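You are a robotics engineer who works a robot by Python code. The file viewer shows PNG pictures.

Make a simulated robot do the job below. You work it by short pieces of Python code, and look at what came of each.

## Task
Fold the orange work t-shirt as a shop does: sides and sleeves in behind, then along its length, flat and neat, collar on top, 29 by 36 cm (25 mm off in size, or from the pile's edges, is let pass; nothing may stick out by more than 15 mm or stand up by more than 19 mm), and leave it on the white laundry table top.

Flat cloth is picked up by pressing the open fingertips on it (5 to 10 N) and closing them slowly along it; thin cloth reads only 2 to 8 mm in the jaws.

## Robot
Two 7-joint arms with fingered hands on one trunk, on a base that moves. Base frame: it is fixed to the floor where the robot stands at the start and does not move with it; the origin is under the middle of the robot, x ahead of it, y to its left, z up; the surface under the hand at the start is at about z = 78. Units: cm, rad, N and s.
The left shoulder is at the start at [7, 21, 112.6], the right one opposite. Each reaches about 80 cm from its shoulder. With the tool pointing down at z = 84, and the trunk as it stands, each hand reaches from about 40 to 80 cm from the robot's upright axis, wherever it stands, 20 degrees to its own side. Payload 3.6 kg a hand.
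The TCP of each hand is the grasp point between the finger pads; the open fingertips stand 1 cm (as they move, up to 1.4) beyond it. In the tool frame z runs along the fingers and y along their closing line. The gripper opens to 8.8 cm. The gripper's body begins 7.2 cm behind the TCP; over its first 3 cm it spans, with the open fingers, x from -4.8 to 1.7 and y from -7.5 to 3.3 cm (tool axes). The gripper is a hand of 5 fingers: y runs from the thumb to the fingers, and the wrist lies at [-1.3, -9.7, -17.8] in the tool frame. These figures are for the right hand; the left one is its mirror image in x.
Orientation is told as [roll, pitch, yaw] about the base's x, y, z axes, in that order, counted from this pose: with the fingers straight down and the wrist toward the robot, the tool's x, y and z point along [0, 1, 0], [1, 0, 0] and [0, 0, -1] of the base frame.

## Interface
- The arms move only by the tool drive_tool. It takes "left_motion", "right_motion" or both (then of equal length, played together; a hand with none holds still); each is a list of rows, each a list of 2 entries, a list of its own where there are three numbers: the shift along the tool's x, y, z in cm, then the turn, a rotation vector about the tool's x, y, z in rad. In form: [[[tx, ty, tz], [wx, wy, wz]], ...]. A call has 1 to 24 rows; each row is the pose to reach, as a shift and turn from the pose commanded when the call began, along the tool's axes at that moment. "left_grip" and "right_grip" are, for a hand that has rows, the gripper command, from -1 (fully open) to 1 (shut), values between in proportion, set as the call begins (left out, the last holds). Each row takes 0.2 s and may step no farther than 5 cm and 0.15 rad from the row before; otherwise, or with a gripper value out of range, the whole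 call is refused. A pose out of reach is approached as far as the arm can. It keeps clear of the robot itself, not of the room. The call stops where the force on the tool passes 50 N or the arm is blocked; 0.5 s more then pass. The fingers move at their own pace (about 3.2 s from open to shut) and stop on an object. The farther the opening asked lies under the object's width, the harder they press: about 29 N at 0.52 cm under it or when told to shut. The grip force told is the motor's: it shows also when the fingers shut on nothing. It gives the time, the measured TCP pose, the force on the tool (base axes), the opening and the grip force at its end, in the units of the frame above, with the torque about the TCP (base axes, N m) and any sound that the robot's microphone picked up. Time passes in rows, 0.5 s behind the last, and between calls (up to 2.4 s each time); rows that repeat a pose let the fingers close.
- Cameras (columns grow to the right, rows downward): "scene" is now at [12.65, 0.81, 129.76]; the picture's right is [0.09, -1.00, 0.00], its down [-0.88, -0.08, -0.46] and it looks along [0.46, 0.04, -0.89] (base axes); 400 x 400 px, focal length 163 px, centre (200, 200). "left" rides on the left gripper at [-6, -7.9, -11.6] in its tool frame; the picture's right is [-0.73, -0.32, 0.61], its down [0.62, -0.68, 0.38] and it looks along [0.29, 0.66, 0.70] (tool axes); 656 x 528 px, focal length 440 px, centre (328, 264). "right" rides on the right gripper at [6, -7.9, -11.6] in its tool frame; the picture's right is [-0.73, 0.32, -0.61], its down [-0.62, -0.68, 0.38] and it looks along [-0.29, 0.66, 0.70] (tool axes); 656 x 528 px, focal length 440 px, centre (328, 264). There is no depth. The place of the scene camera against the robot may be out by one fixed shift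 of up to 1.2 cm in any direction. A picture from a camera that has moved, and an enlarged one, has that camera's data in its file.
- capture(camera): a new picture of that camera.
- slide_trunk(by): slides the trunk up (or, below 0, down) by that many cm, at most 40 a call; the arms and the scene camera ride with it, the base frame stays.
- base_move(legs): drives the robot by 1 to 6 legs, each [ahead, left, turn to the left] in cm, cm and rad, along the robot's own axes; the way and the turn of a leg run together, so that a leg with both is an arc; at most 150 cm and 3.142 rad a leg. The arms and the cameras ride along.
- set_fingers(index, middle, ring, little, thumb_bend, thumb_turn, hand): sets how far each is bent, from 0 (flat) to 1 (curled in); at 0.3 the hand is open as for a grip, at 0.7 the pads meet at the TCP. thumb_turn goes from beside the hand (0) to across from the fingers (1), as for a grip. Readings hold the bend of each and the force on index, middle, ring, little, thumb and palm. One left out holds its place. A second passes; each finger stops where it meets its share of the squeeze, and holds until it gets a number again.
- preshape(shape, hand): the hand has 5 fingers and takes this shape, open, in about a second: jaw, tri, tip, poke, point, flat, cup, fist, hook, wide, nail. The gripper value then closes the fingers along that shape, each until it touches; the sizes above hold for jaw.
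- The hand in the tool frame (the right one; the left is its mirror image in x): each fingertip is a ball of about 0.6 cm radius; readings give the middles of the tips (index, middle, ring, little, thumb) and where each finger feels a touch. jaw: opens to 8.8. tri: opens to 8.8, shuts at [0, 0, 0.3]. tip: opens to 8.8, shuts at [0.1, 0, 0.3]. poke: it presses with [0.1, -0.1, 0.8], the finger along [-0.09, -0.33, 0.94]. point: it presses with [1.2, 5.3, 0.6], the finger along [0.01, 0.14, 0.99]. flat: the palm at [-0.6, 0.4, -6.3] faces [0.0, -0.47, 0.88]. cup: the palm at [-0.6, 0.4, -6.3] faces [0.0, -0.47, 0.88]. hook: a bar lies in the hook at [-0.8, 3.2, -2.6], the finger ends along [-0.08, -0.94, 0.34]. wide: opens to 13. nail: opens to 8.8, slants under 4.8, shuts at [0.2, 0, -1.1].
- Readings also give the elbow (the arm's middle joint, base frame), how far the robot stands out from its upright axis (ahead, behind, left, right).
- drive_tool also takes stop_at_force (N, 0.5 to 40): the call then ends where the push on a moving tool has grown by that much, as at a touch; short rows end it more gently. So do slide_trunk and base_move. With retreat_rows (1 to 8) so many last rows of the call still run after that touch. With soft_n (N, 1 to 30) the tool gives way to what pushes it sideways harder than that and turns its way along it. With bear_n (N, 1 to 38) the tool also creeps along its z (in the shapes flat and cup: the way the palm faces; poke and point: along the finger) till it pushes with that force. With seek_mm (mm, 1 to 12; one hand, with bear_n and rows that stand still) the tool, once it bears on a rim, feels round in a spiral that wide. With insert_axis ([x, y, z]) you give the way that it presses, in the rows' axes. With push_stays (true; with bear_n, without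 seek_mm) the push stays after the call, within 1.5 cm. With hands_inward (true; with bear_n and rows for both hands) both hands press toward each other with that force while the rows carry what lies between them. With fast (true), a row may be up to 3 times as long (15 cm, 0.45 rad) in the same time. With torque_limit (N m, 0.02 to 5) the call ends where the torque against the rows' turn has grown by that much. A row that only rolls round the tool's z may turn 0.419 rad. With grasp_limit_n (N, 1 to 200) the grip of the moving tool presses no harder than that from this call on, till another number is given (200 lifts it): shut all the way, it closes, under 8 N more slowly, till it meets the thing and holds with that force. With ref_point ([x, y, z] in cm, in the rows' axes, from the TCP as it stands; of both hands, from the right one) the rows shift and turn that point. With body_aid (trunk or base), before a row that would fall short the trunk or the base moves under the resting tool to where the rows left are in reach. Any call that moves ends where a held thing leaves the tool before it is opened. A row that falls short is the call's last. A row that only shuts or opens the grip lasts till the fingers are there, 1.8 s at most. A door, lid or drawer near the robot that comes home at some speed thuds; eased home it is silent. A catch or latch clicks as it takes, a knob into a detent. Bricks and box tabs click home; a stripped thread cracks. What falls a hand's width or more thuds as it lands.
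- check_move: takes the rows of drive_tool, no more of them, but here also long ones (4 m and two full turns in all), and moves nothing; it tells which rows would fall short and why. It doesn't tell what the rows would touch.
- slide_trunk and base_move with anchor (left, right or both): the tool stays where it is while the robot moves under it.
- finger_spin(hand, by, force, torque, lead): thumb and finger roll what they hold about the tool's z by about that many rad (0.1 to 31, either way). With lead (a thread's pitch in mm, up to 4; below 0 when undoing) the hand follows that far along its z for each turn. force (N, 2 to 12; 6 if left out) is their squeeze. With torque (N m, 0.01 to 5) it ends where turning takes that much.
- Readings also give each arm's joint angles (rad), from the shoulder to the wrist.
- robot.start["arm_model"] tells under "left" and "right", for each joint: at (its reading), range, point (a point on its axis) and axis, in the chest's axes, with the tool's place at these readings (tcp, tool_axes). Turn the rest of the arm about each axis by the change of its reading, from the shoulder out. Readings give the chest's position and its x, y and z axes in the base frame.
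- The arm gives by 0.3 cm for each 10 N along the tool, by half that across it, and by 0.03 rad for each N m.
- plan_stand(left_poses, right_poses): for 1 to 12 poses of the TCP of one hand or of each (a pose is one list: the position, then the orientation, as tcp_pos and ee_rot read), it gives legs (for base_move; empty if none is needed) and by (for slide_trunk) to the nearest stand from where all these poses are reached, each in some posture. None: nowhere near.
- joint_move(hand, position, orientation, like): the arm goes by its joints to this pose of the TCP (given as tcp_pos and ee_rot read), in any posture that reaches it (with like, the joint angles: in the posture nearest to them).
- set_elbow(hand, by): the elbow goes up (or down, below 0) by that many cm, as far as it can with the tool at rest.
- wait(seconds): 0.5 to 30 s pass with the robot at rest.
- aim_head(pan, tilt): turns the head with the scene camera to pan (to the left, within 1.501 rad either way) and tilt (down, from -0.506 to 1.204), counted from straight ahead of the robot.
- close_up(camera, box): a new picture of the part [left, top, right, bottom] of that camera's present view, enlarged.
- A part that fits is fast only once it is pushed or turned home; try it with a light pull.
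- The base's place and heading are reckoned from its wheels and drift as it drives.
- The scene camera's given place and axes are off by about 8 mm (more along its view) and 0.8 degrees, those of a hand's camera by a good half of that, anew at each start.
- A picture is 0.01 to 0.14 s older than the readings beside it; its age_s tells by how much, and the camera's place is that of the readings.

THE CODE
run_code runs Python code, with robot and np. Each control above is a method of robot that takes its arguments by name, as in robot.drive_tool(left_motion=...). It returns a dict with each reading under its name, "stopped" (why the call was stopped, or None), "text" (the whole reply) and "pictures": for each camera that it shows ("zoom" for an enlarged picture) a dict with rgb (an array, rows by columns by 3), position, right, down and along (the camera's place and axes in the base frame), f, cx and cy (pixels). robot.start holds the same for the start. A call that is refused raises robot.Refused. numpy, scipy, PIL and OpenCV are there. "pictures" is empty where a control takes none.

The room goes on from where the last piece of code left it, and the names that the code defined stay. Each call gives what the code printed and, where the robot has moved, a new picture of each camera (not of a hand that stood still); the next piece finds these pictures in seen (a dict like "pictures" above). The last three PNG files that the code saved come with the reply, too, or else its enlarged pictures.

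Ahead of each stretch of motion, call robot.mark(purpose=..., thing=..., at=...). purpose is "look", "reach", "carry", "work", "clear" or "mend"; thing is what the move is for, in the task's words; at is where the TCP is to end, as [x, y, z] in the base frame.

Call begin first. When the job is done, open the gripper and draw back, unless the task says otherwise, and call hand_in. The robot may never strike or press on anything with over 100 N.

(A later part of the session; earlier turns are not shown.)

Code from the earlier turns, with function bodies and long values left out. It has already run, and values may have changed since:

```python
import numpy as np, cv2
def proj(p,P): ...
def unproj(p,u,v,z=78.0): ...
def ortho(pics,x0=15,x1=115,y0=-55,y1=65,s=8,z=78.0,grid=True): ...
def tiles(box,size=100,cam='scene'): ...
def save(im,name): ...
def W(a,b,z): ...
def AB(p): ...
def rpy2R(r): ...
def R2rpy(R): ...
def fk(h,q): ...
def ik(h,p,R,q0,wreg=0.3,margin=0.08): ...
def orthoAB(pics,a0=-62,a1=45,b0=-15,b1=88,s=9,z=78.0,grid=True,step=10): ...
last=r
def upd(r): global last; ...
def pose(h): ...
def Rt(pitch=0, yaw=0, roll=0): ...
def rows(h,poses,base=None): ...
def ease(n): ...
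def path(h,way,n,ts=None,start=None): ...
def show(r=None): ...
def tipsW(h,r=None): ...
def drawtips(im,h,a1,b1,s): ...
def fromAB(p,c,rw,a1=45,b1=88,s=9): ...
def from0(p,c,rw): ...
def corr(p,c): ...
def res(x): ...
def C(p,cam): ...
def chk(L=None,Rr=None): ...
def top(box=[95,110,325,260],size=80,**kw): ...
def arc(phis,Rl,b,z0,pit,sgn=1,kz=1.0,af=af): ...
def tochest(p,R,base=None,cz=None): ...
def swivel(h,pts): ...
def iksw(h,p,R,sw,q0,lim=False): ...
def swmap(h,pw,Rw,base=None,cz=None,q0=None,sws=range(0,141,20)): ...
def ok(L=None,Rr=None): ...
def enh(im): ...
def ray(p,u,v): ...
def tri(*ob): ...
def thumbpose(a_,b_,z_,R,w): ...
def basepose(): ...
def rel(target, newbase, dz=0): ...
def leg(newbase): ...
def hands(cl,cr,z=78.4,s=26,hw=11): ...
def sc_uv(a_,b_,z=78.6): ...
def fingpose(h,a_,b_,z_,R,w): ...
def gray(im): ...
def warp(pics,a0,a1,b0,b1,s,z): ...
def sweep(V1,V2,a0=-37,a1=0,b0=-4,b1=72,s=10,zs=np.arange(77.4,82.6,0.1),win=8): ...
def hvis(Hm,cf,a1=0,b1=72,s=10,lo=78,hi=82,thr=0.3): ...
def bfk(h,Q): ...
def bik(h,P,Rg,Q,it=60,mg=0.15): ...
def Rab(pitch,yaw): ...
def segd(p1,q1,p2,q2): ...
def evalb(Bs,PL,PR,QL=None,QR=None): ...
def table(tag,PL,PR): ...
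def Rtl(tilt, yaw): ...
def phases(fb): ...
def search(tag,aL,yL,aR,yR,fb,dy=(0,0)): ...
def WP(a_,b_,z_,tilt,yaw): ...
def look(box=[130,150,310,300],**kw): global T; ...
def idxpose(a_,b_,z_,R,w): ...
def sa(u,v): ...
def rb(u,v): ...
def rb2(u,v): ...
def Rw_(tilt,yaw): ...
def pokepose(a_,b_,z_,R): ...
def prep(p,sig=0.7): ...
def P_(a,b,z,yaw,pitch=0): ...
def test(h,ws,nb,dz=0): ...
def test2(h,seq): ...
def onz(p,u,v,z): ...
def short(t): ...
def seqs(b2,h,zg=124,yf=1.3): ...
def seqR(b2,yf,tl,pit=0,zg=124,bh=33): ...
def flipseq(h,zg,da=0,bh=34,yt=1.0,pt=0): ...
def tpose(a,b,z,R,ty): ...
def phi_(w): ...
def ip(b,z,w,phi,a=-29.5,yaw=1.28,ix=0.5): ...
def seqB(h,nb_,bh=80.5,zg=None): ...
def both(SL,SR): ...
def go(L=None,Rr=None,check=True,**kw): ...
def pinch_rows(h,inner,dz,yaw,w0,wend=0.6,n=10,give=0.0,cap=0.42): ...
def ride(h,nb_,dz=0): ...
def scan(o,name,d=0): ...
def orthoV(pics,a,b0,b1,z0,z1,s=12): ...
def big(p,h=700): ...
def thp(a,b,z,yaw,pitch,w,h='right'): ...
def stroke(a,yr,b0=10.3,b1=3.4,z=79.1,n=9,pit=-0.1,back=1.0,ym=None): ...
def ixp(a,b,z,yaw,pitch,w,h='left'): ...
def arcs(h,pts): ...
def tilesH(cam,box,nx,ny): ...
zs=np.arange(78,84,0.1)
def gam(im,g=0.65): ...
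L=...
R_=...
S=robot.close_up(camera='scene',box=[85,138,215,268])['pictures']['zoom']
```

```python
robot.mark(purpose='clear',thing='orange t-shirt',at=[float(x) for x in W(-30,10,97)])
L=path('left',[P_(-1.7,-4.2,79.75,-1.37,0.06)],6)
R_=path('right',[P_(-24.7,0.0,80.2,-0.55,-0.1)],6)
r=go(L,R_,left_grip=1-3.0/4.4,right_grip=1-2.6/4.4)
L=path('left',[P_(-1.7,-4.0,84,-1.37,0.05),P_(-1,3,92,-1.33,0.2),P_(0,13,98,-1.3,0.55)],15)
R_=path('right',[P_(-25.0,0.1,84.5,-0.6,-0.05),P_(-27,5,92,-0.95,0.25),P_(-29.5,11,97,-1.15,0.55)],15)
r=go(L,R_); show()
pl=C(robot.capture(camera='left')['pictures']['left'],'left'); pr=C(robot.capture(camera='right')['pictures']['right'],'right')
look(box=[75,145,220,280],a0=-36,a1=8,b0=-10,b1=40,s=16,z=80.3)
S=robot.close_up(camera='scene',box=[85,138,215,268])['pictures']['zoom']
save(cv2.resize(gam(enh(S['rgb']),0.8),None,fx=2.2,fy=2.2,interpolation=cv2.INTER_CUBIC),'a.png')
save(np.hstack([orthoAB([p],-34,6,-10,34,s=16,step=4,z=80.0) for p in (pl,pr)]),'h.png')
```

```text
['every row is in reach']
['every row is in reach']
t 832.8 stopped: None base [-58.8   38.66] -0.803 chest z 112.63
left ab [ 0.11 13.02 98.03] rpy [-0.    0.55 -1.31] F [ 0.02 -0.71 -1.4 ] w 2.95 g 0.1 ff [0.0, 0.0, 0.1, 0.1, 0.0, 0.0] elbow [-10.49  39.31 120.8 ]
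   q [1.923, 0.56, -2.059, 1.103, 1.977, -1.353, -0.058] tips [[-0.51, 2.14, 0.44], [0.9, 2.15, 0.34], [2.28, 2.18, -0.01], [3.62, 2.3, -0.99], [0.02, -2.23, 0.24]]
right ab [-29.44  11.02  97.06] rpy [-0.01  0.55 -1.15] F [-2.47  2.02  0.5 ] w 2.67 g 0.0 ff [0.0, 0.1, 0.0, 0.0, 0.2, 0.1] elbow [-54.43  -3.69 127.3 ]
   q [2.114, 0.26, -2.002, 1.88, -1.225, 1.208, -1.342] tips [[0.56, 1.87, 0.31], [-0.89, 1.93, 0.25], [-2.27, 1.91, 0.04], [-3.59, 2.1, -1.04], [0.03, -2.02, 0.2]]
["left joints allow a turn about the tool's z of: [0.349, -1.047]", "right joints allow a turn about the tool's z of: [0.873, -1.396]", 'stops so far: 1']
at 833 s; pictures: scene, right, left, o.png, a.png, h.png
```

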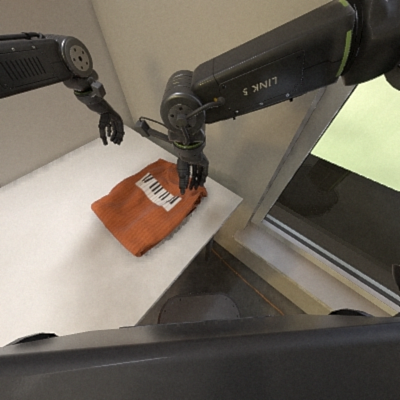

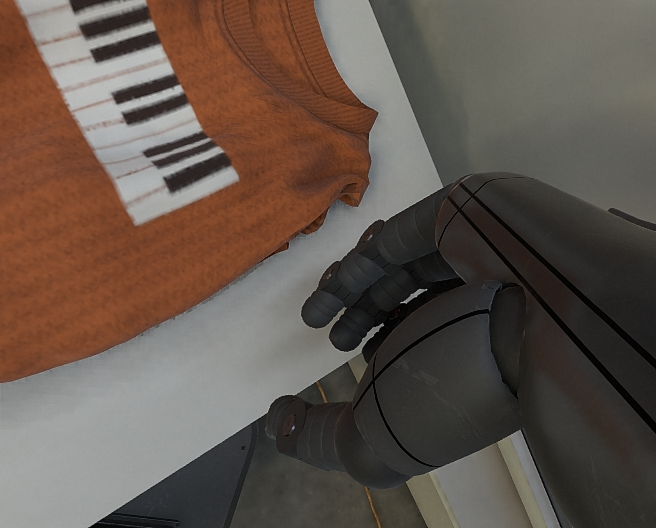

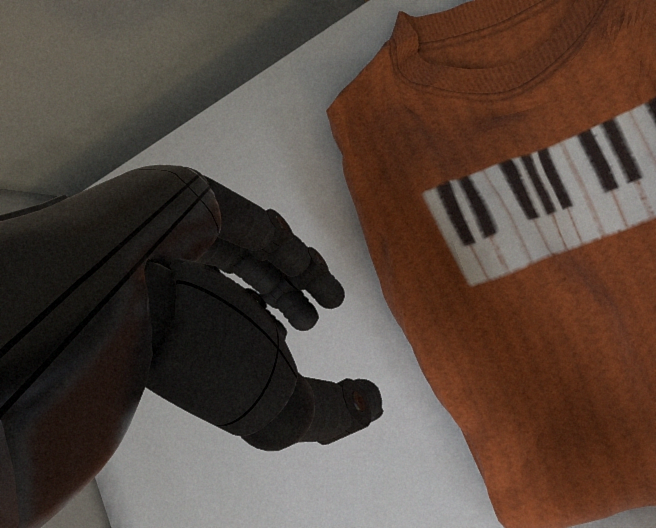

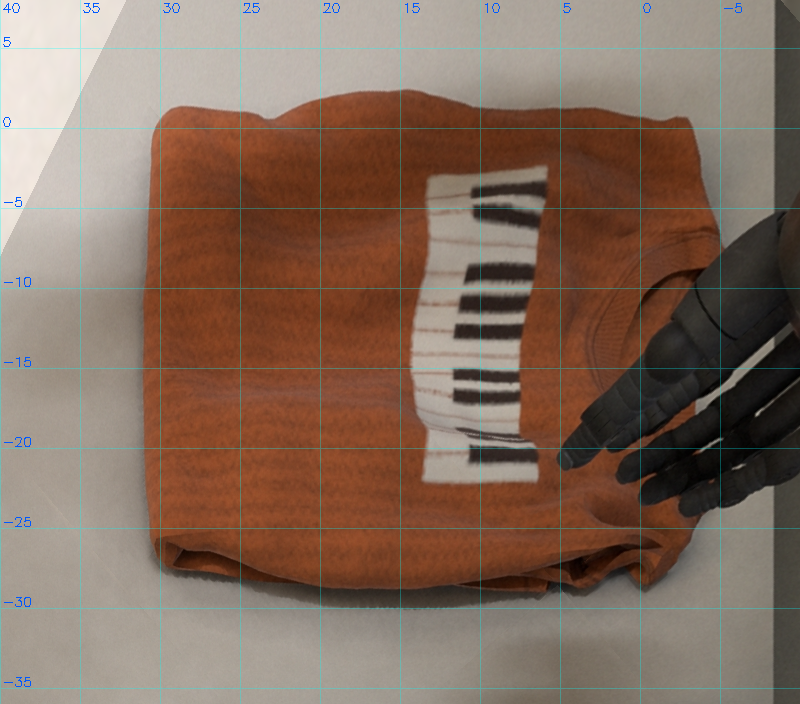

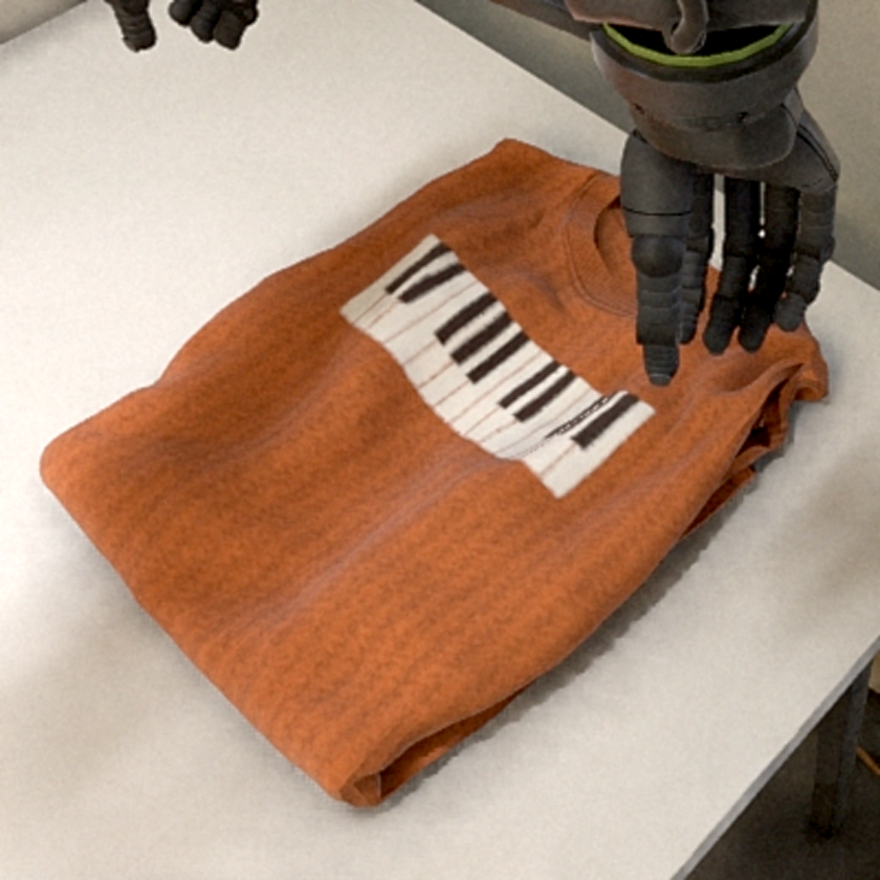

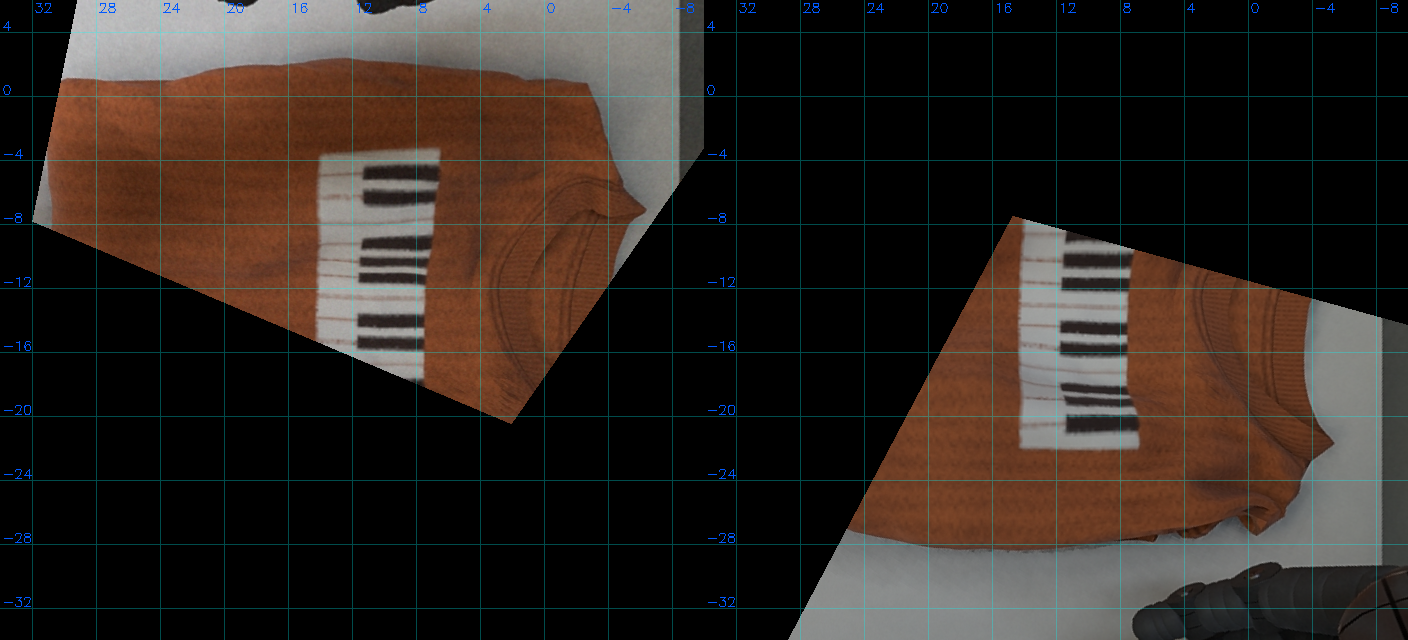

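```python
plz=tilesH('left',[320,0,656,528],2,3); prz=tilesH('right',[0,0,400,390],2,2); pl1,pr1=pl,pr
RA=C(robot.close_up(camera='right',box=[230,90,410,270])['pictures']['zoom'],'right')
LA=C(robot.close_up(camera='left',box=[315,0,515,160])['pictures']['zoom'],'left')
SB=C(robot.close_up(camera='scene',box=[170,175,220,225])['pictures']['zoom'],'scene')
save(gam(enh(RA['rgb']),0.8),'a.png'); save(gam(enh(LA['rgb']),0.8),'b.png'); save(cv2.resize(gam(enh(SB['rgb']),0.8),None,fx=2,fy=2,interpolation=cv2.INTER_CUBIC),'c.png')
print([onz(pl,401,11,z).round(1) for z in (78.4,79,80)],[onz(pr,378,111,z).round(1) for z in (78.4,79,80)])
```

```text
[array([-7.3, -7.3, 78.4]), array([-7.3, -6.9, 79. ]), array([-7.2, -6.4, 80. ])] [array([-21.5,  -6.4,  78.4]), array([-21.5,  -6.1,  79. ]), array([-21.6,  -5.4,  80. ])]
at 833 s; pictures: a.png, b.png, c.png
```

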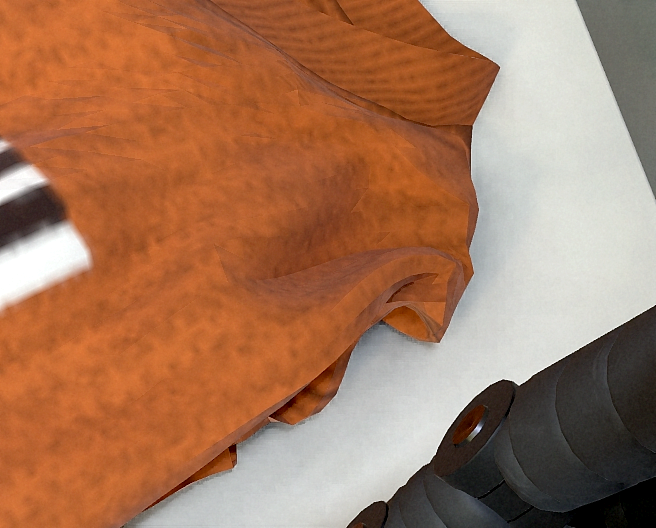

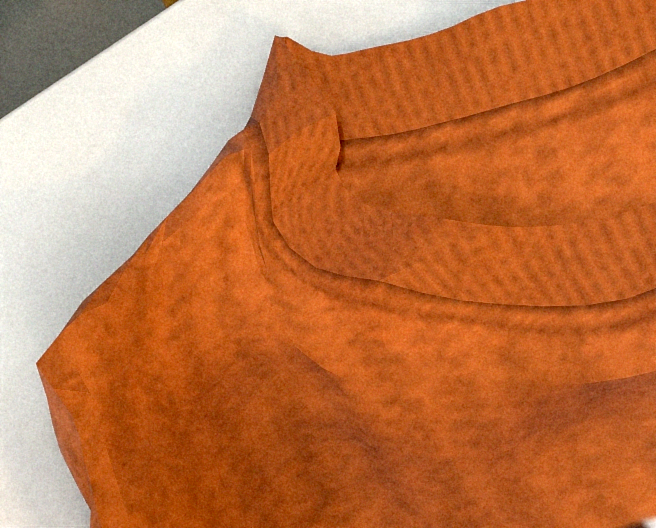

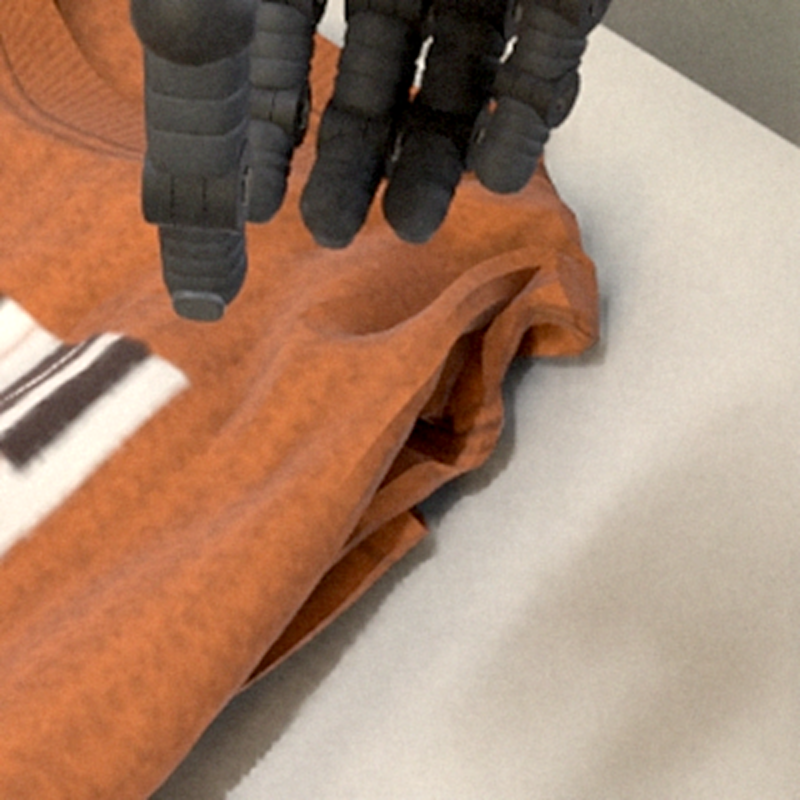

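```python
robot.mark(purpose='reach',thing='orange t-shirt, shoulders',at=[float(x) for x in W(-25.7,-0.7,82.5)])
L=path('left',[P_(-3,2,90,-1.35,0.2),P_(-4.4,-2.7,82.5,-1.37,0.05)],13)
R_=path('right',[P_(-26.5,2.5,90,-1.35,0.22),P_(-25.7,-0.7,82.8,-1.45,0.05)],13)
r=go(L,R_,left_grip=1-1.3/4.4,right_grip=1-1.3/4.4); show()
hands((-5,0),(-23,0),z=79.3)
```

```text
['every row is in reach']
t 836.0 stopped: None base [-58.8   38.66] -0.803 chest z 112.61
left ab [-4.45 -2.75 82.47] rpy [-0.    0.05 -1.37] F [ 0.35  0.36 -0.2 ] w 1.23 g 0.0 ff [0.0, 0.1, 0.1, 0.1, 0.0, 0.1] elbow [-12.25  32.82 111.3 ]
   q [1.569, 0.358, -2.026, 1.021, 1.772, -0.59, 0.08] tips [[-0.57, 1.16, 0.42], [0.91, 1.25, 0.26], [2.34, 1.34, 0.02], [3.61, 1.52, -1.03], [0.02, -1.34, 0.18]]
right ab [-25.61  -0.64  82.77] rpy [ 0.    0.05 -1.45] F [-0.74  0.79  1.  ] w 1.31 g 0.0 ff [0.1, 0.0, 0.0, 0.0, 0.0, 0.0] elbow [-48.4   -2.79 119.4 ]
   q [1.854, 0.084, -2.286, 1.705, -1.868, 1.236, -0.785] tips [[0.44, 1.37, 0.45], [-0.93, 1.3, 0.29], [-2.3, 1.34, 0.03], [-3.64, 1.35, -1.05], [-0.03, -1.3, 0.04]]
["left joints allow a turn about the tool's z of: [0.524, -1.571]", "right joints allow a turn about the tool's z of: [1.047, -1.396]", 'stops so far: 1']
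at 836 s; pictures: scene, right, left, h.png
```

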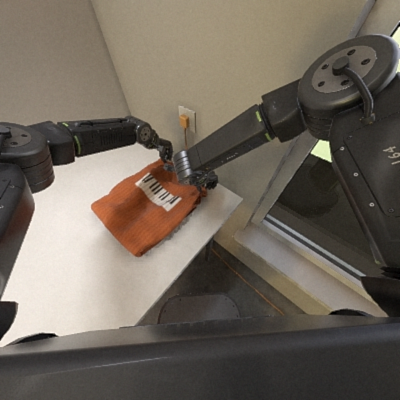

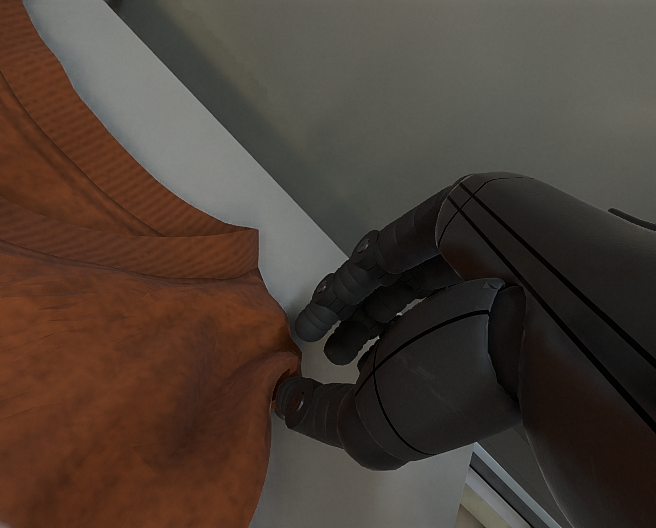

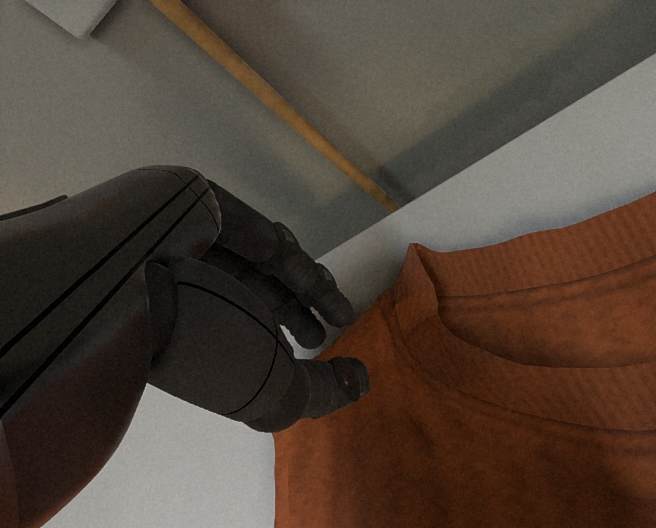

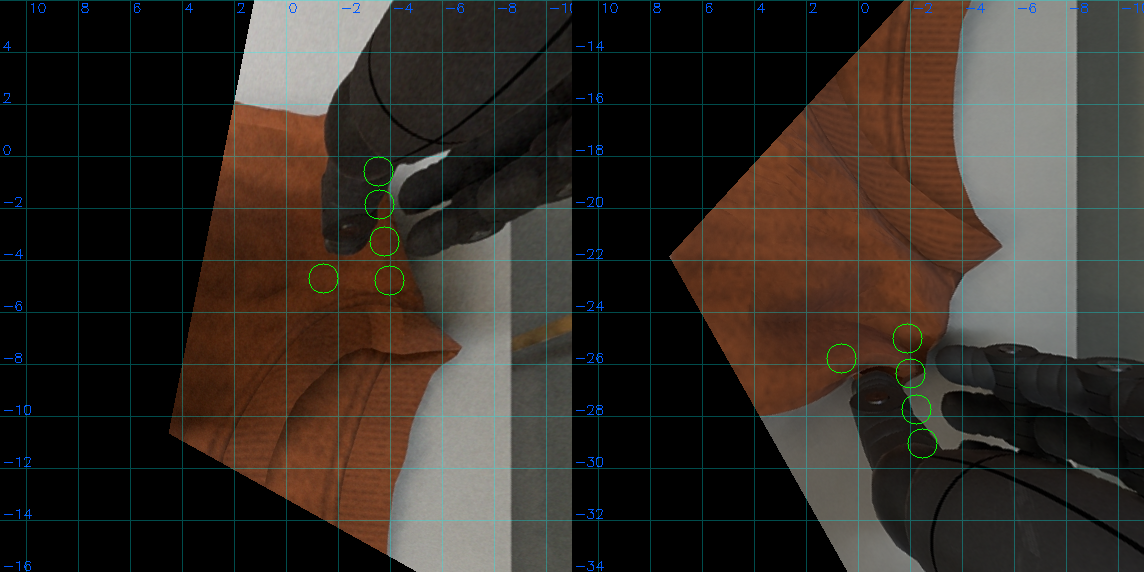

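```python
robot.mark(purpose='work',thing='orange t-shirt, smooth the shoulders',at=[float(x) for x in W(-26.8,-1.0,79.5)])
L=path('left',[P_(-4.4,-2.4,79.42,-1.37,0.03)],6)
R_=path('right',[P_(-26.5,0.35,79.65,-1.5,0.25)],6)
r=go(L,R_); print(last['left_wrist_force'],last['right_wrist_force'],[AB(t).round(1) for t in tipsW('right')])
L=path('left',[P_(-4.4,-1.25,79.42,-1.37,0.03)],5)
R_=path('right',[P_(-26.7,-1.0,79.6,-1.5,0.25)],5)
r=go(L,R_); print(last['left_wrist_force'],last['right_wrist_force'])
L=path('left',[P_(-4.4,-1.2,84.5,-1.37,0.05)],5)
R_=path('right',[P_(-26.7,-1.0,85,-1.45,0.25)],5)
r=go(L,R_); show()
hands((-5,0),(-23,0),z=79.0)
SB=C(robot.close_up(camera='scene',box=[150,155,225,230])['pictures']['zoom'],'scene')
save(cv2.resize(gam(enh(SB['rgb']),0.8),None,fx=2,fy=2,interpolation=cv2.INTER_CUBIC),'c.png')
```

```text
['every row is in reach']
[0.4, 0.0, -0.6] [-0.7, 1.5, 1.5] [array([-26. ,  -0.9,  78.9]), array([-27.3,  -0.8,  79.1]), array([-28.7,  -1.1,  79.3]), array([-30.1,  -1.5,  80.4]), array([-26.6,   1.6,  80. ])]
['every row is in reach']
[0.5, -0.2, -0.6] [-0.7, 2.0, 1.7]
['every row is in reach']
t 841.1 stopped: None base [-58.8   38.66] -0.803 chest z 112.61
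left ab [-4.39 -1.17 84.5 ] rpy [-0.    0.04 -1.37] F [ 0.56  0.3  -0.8 ] w 1.23 g 0.1 ff [0.0, 0.0, 0.1, 0.0, 0.1, 0.0] elbow [-11.15  34.74 113.2 ]
   q [1.635, 0.431, -2.051, 1.15, 1.73, -0.588, 0.15] tips [[-0.57, 1.16, 0.42], [0.91, 1.25, 0.26], [2.34, 1.34, 0.02], [3.61, 1.52, -1.03], [0.02, -1.34, 0.18]]
right ab [-26.65  -1.    84.94] rpy [-0.01  0.25 -1.45] F [-1.35  1.4   0.3 ] w 1.23 g 0.0 ff [0.0, 0.1, 0.1, 0.0, 0.0, 0.1] elbow [-52.24  -5.86 119.  ]
   q [1.836, 0.251, -2.157, 1.705, -1.742, 1.225, -1.014] tips [[0.5, 1.13, 0.42], [-0.92, 1.27, 0.25], [-2.3, 1.34, 0.03], [-3.64, 1.35, -1.05], [0.03, -1.33, 0.19]]
["left joints allow a turn about the tool's z of: [0.698, -1.745]", "right joints allow a turn about the tool's z of: [0.873, -1.222]", 'stops so far: 1']
at 841 s; pictures: scene, right, left, h.png, c.png
```

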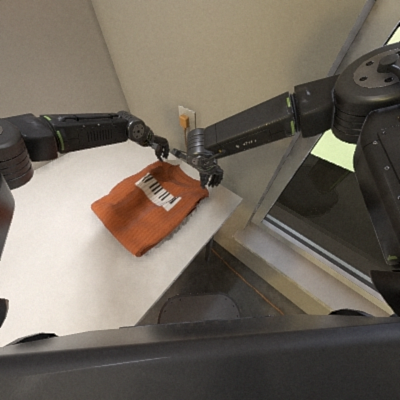

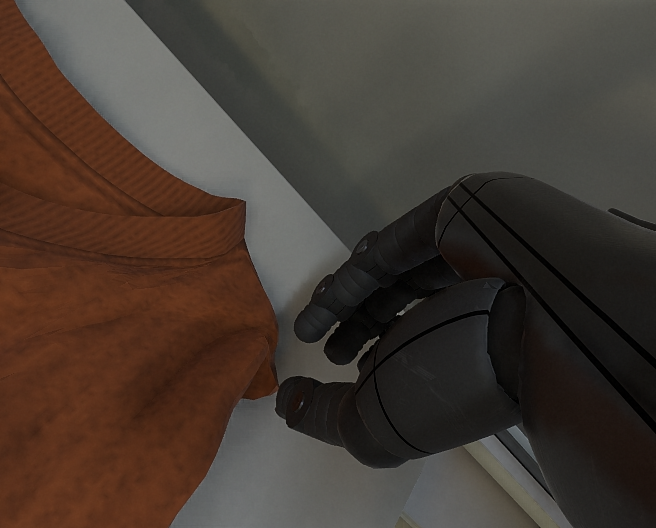

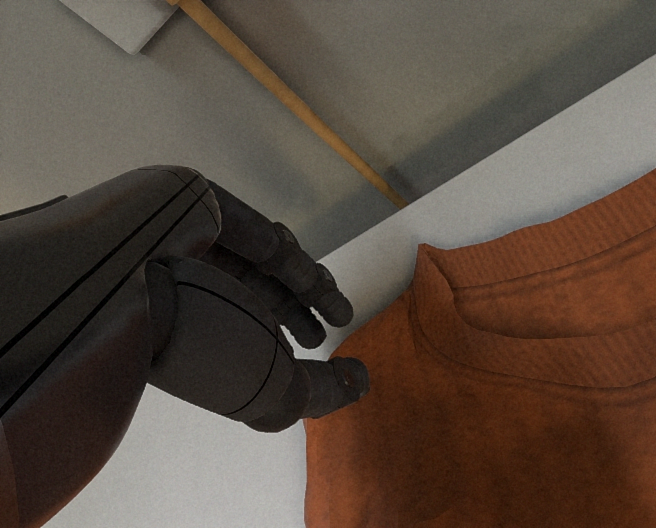

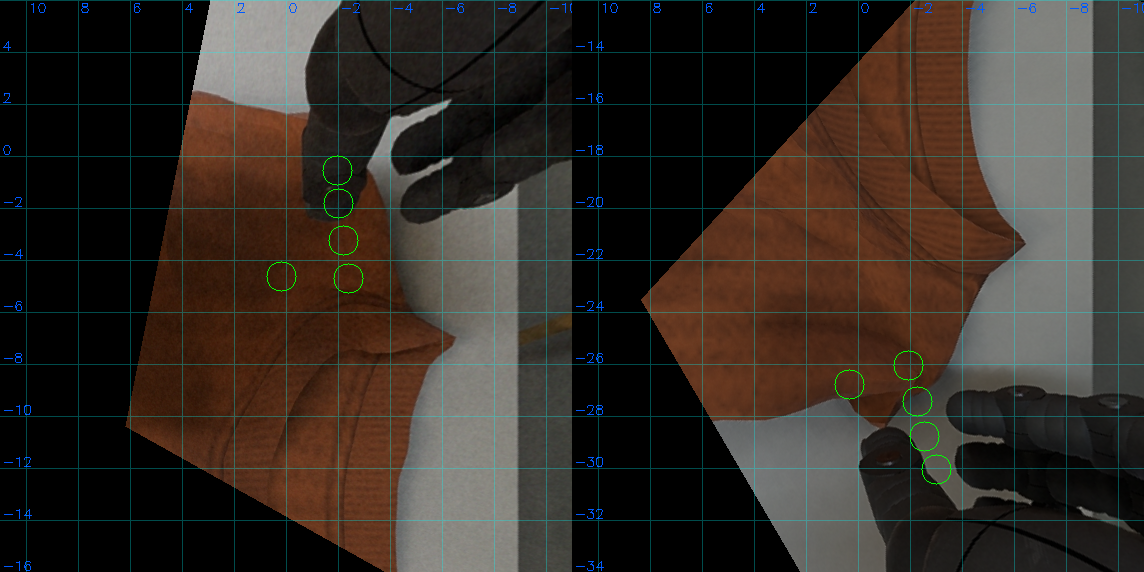

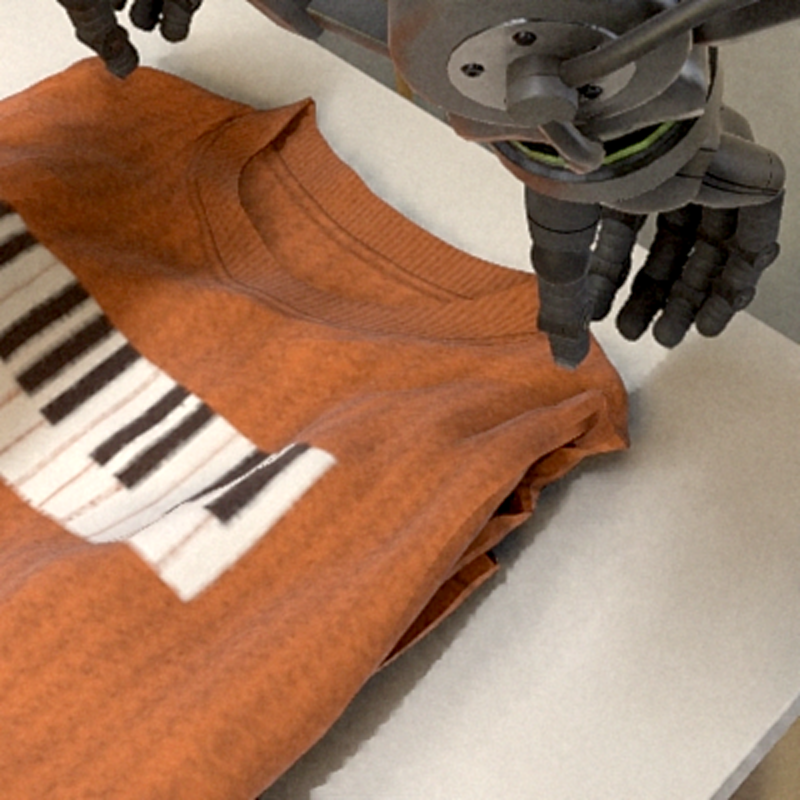

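```python
pl0=C(robot.capture(camera='left')['pictures']['left'],'left'); pr0=C(robot.capture(camera='right')['pictures']['right'],'right')
print('far tip',tri((SB,311/2,99/2),(pl0,421,244)))
robot.mark(purpose='clear',thing='orange t-shirt',at=[float(x) for x in W(-31,13,99)])
L=path('left',[P_(-2,3,92,-1.33,0.2),P_(1,13,99,-1.3,0.55)],12)
R_=path('right',[P_(-28.5,4,92,-1.3,0.35),P_(-31,13,99,-1.1,0.62)],12)
r=go(L,R_,left_grip=-1,right_grip=-1)
pl1=C(robot.capture(camera='left')['pictures']['left'],'left'); pr1=C(robot.capture(camera='right')['pictures']['right'],'right')
plz=tilesH('left',[300,0,656,528],2,3); prz=tilesH('right',[0,0,420,400],2,2)
L=path('left',[P_(-4,19.5,102.5,-1.3,0.55)],6)
R_=path('right',[P_(-27,21,102.5,-1.1,0.66)],6)
r=go(L,R_); show()
pl=C(robot.capture(camera='left')['pictures']['left'],'left'); pr=C(robot.capture(camera='right')['pictures']['right'],'right')
plz2=tilesH('left',[280,0,656,528],2,3); prz2=tilesH('right',[0,0,460,400],2,2)
save(np.hstack([orthoAB([p],-34,6,-10,36,s=15,step=4,z=80.0) for p in (pl,pr)]),'h.png')
H1,c1=sweep(plz,plz2,a0=-31,a1=5,b0=-9,b1=35,s=10,zs=zs,win=9)
H2,c2=sweep(prz,prz2,a0=-31,a1=5,b0=-9,b1=35,s=10,zs=zs,win=9)
H3,c3=sweep(plz2,prz2,a0=-31,a1=5,b0=-9,b1=35,s=10,zs=zs,win=9)
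ims=[cv2.resize(hvis(H,c,a1=5,b1=35,lo=78,hi=83.5,thr=0.3),None,fx=1.4,fy=1.4) for H,c in ((H1,c1),(H2,c2),(H3,c3))]
save(np.hstack(ims[:2]),'a.png'); save(ims[2],'b.png')
```

```text
far tip (array([-6.83, -7.26, 78.05]), [0.14, 0.14])
['every row is in reach']
['every row is in reach']
t 846.8 stopped: None base [-58.8   38.66] -0.803 chest z 112.66
left ab [ -4.08  19.43 102.48] rpy [ 0.    0.55 -1.29] F [ 0.67 -1.   -1.  ] w 8.78 g 0.1 ff [0.1, 0.0, 0.0, 0.0, 0.0, 0.1] elbow [-10.85  46.95 125.5 ]
   q [2.206, 0.749, -2.213, 1.515, 2.018, -1.34, 0.096] tips [[-0.53, 4.89, 0.25], [0.96, 5.08, 0.4], [2.28, 5.03, -0.05], [3.62, 4.63, -1.5], [-0.02, -5.03, 0.12]]
right ab [-26.99  20.91 102.58] rpy [ 0.    0.66 -1.1 ] F [-3.32  2.29  1.  ] w 8.12 g 0.1 ff [0.0, 0.0, 0.1, 0.0, 0.0, 0.0] elbow [-50.48   1.83 130.2 ]
   q [2.206, 0.049, -1.883, 1.731, -0.942, 1.246, -1.367] tips [[0.5, 4.87, 0.21], [-0.86, 4.98, 0.41], [-2.35, 5.01, 0.12], [-3.64, 4.61, -1.5], [0.11, -5.02, 0.11]]
["left joints allow a turn about the tool's z of: [0.524, -1.047]", "right joints allow a turn about the tool's z of: [0.524, -1.745]", 'stops so far: 1']
at 847 s; pictures: scene, right, left, h.png, a.png, b.png
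```

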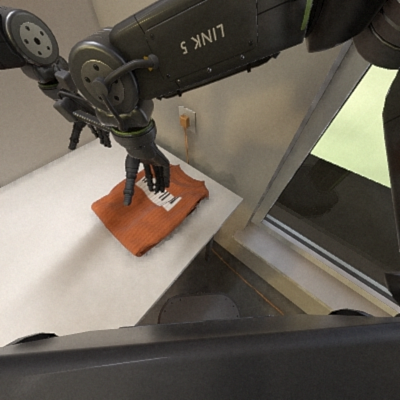

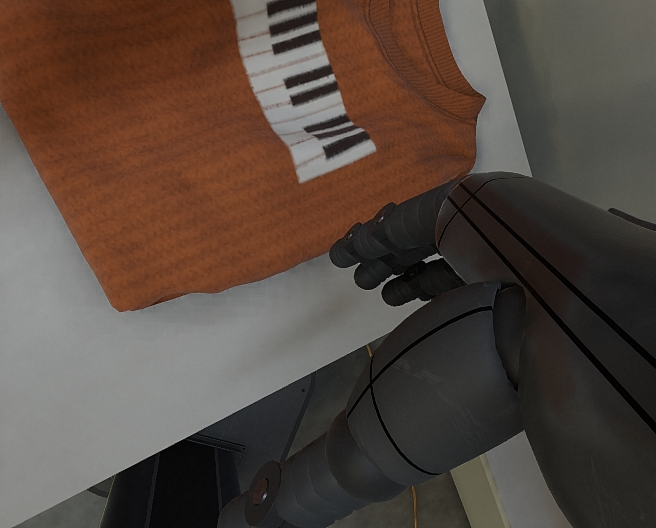

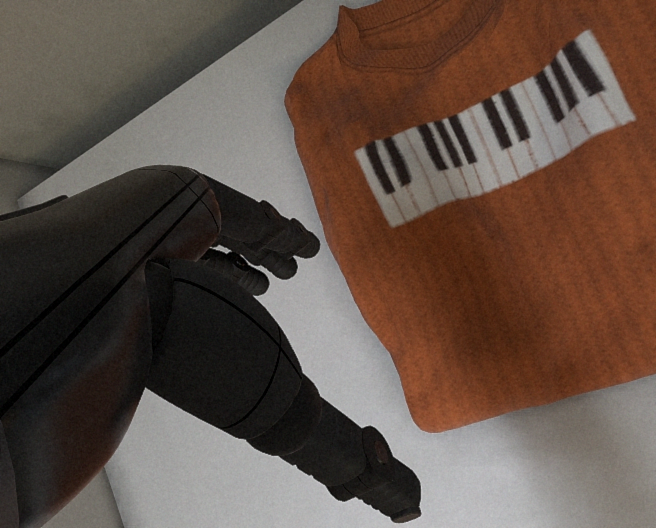

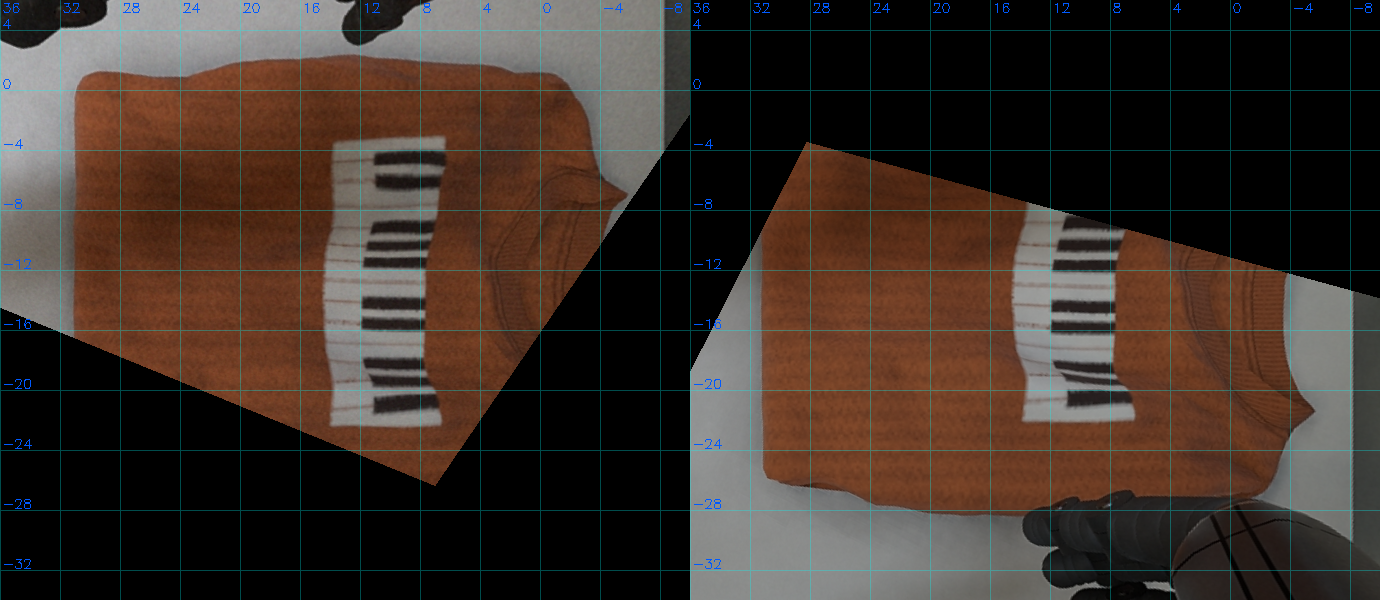

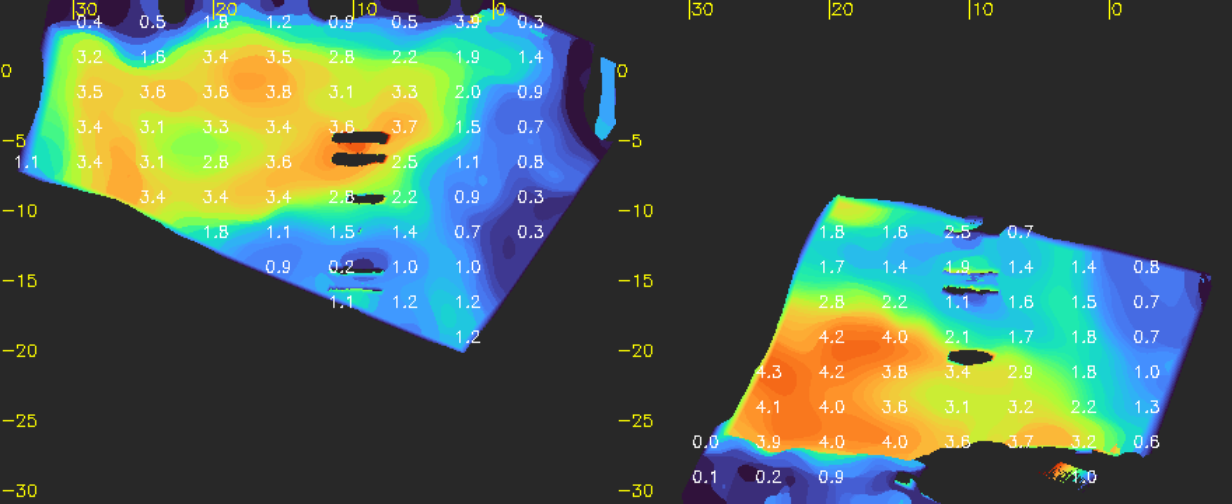

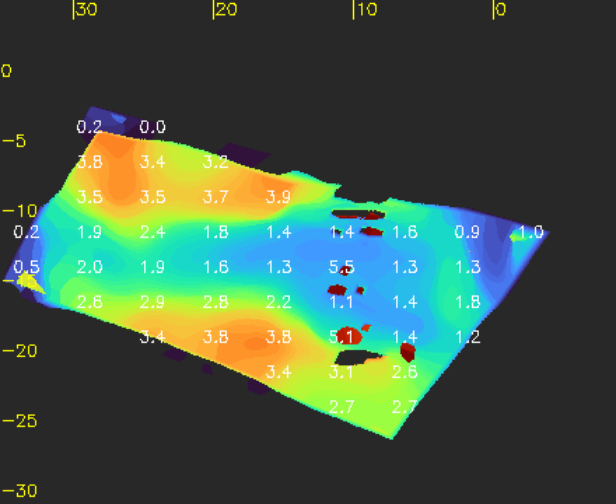

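```python
def mask(p):
    im=cv2.GaussianBlur(p['rgb'].astype(np.float32),(0,0),0.8)
    return ((im[...,0]-im[...,2])/(im.sum(-1)+1)>0.2)&(im[...,0]>45)
SC=C(robot.close_up(camera='scene',box=[160,150,220,210])['pictures']['zoom'],'scene')
save(cv2.resize(gam(enh(SC['rgb']),0.8),None,fx=2,fy=2,interpolation=cv2.INTER_CUBIC),'c.png')
def tipnear(p,guess,rad=14):
    m=mask(p); uv,_=proj(p,W(*guess)[None]); u0,v0=uv[0]
    vs,us=np.nonzero(m); k=(us-u0)**2+(vs-v0)**2<rad**2; us,vs=us[k]+.5,vs[k]+.5
    if not len(us): return None
    bb=np.array([onz(p,u,v,guess[2])[1] for u,v in zip(us,vs)]); i=bb.argmin(); return (p,us[i],vs[i])
far=[tipnear(p,(-7,-6.8,78.6)) for p in (pl0,pl1,pl)]; near=[tipnear(p,(-21.4,-6.5,78.8)) for p in (pr0,pr1,pr)]
print('far',tri(*[o for o in far if o]),'near',tri(*[o for o in near if o]))
fs=tipnear(SC,(-7,-6.8,78.6),25); ns=tipnear(SC,(-21.4,-6.5,78.8),25)
print('scene',onz(*fs,78.6).round(2),onz(*ns,78.8).round(2))
# crest and long edges from silhouettes
def edge(p,z,axis,sign,rng):
    m=mask(p); vs,us=np.nonzero(m&~cv2.erode(m.astype(np.uint8),np.ones((3,3),np.uint8)).astype(bool))
    P=np.array([onz(p,u+.5,v+.5,z)[:2] for u,v in zip(us,vs)]); P=P[(P[:,0]>-31)&(P[:,0]<4)&(P[:,1]>-8)&(P[:,1]<34)]
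    out=[]
    for c in rng:
        k=np.abs(P[:,1-axis]-c)<0.5
        out.append(round(float(sign*np.max(sign*P[k,axis])),1) if k.any() else None)
    return out
SD=C(robot.close_up(camera='scene',box=[85,175,170,260])['pictures']['zoom'],'scene')
for nm,p in (('scene',SD),('left',pl),('right',pr)): print(nm,'crest',edge(p,79.7,1,1,[-1,-5,-10,-14,-18,-22,-25]))
print('far edge',edge(pl1,80.3,0,1,[0,5,10,13,16,20,25,29])); print('near edge',edge(pr1,80.3,0,-1,[-1,3,6,10,13,16,20,25]))
```

```text
far (array([-6.97, -6.47, 78.89]), [0.04, 0.01, 0.04]) near (array([-21.37,  -6.74,  78.29]), [0.08, 0.05, 0.05])
scene [-7.31 -7.02 78.6 ] [-22.14  -6.69  78.8 ]
scene crest [30.5, 30.7, 31.1, 31.1, 31.0, 30.9, 30.6]
left crest [31.0, 31.0, 31.1, 31.1, 14.4, 14.1, None]
right crest [None, None, 31.3, 31.3, 31.2, 31.1, 31.1]
far edge [1.1, 1.6, 2.1, 2.2, 1.8, 1.6, 0.9, 0.9]
near edge [-28.1, -27.3, -27.8, -28.0, -28.2, -28.2, -28.0, -27.1]
at 849 s; pictures: c.png
```

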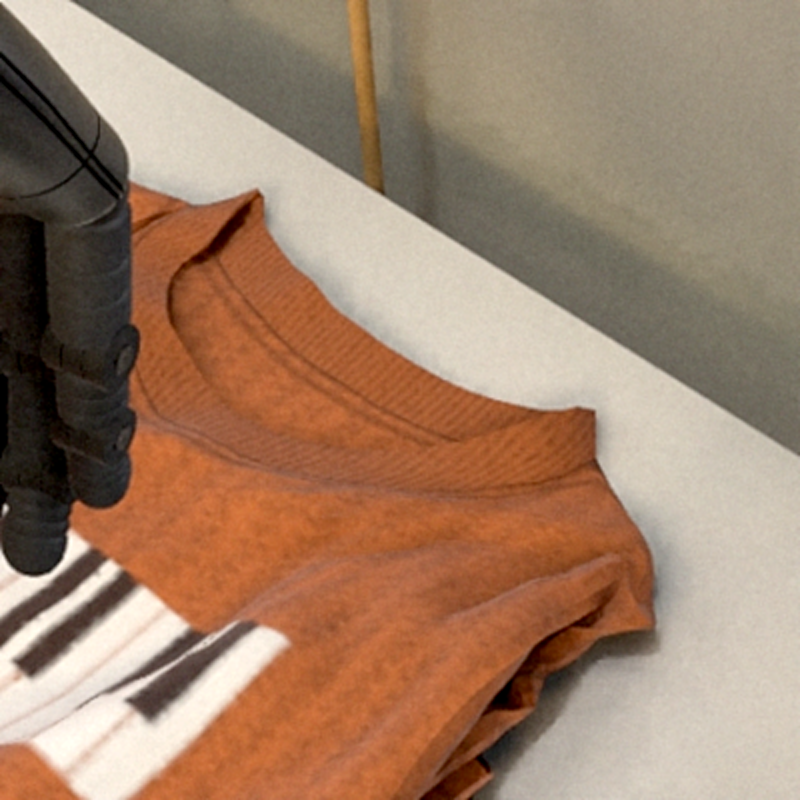

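Request:
hand_in()

```text
Handed in.
```

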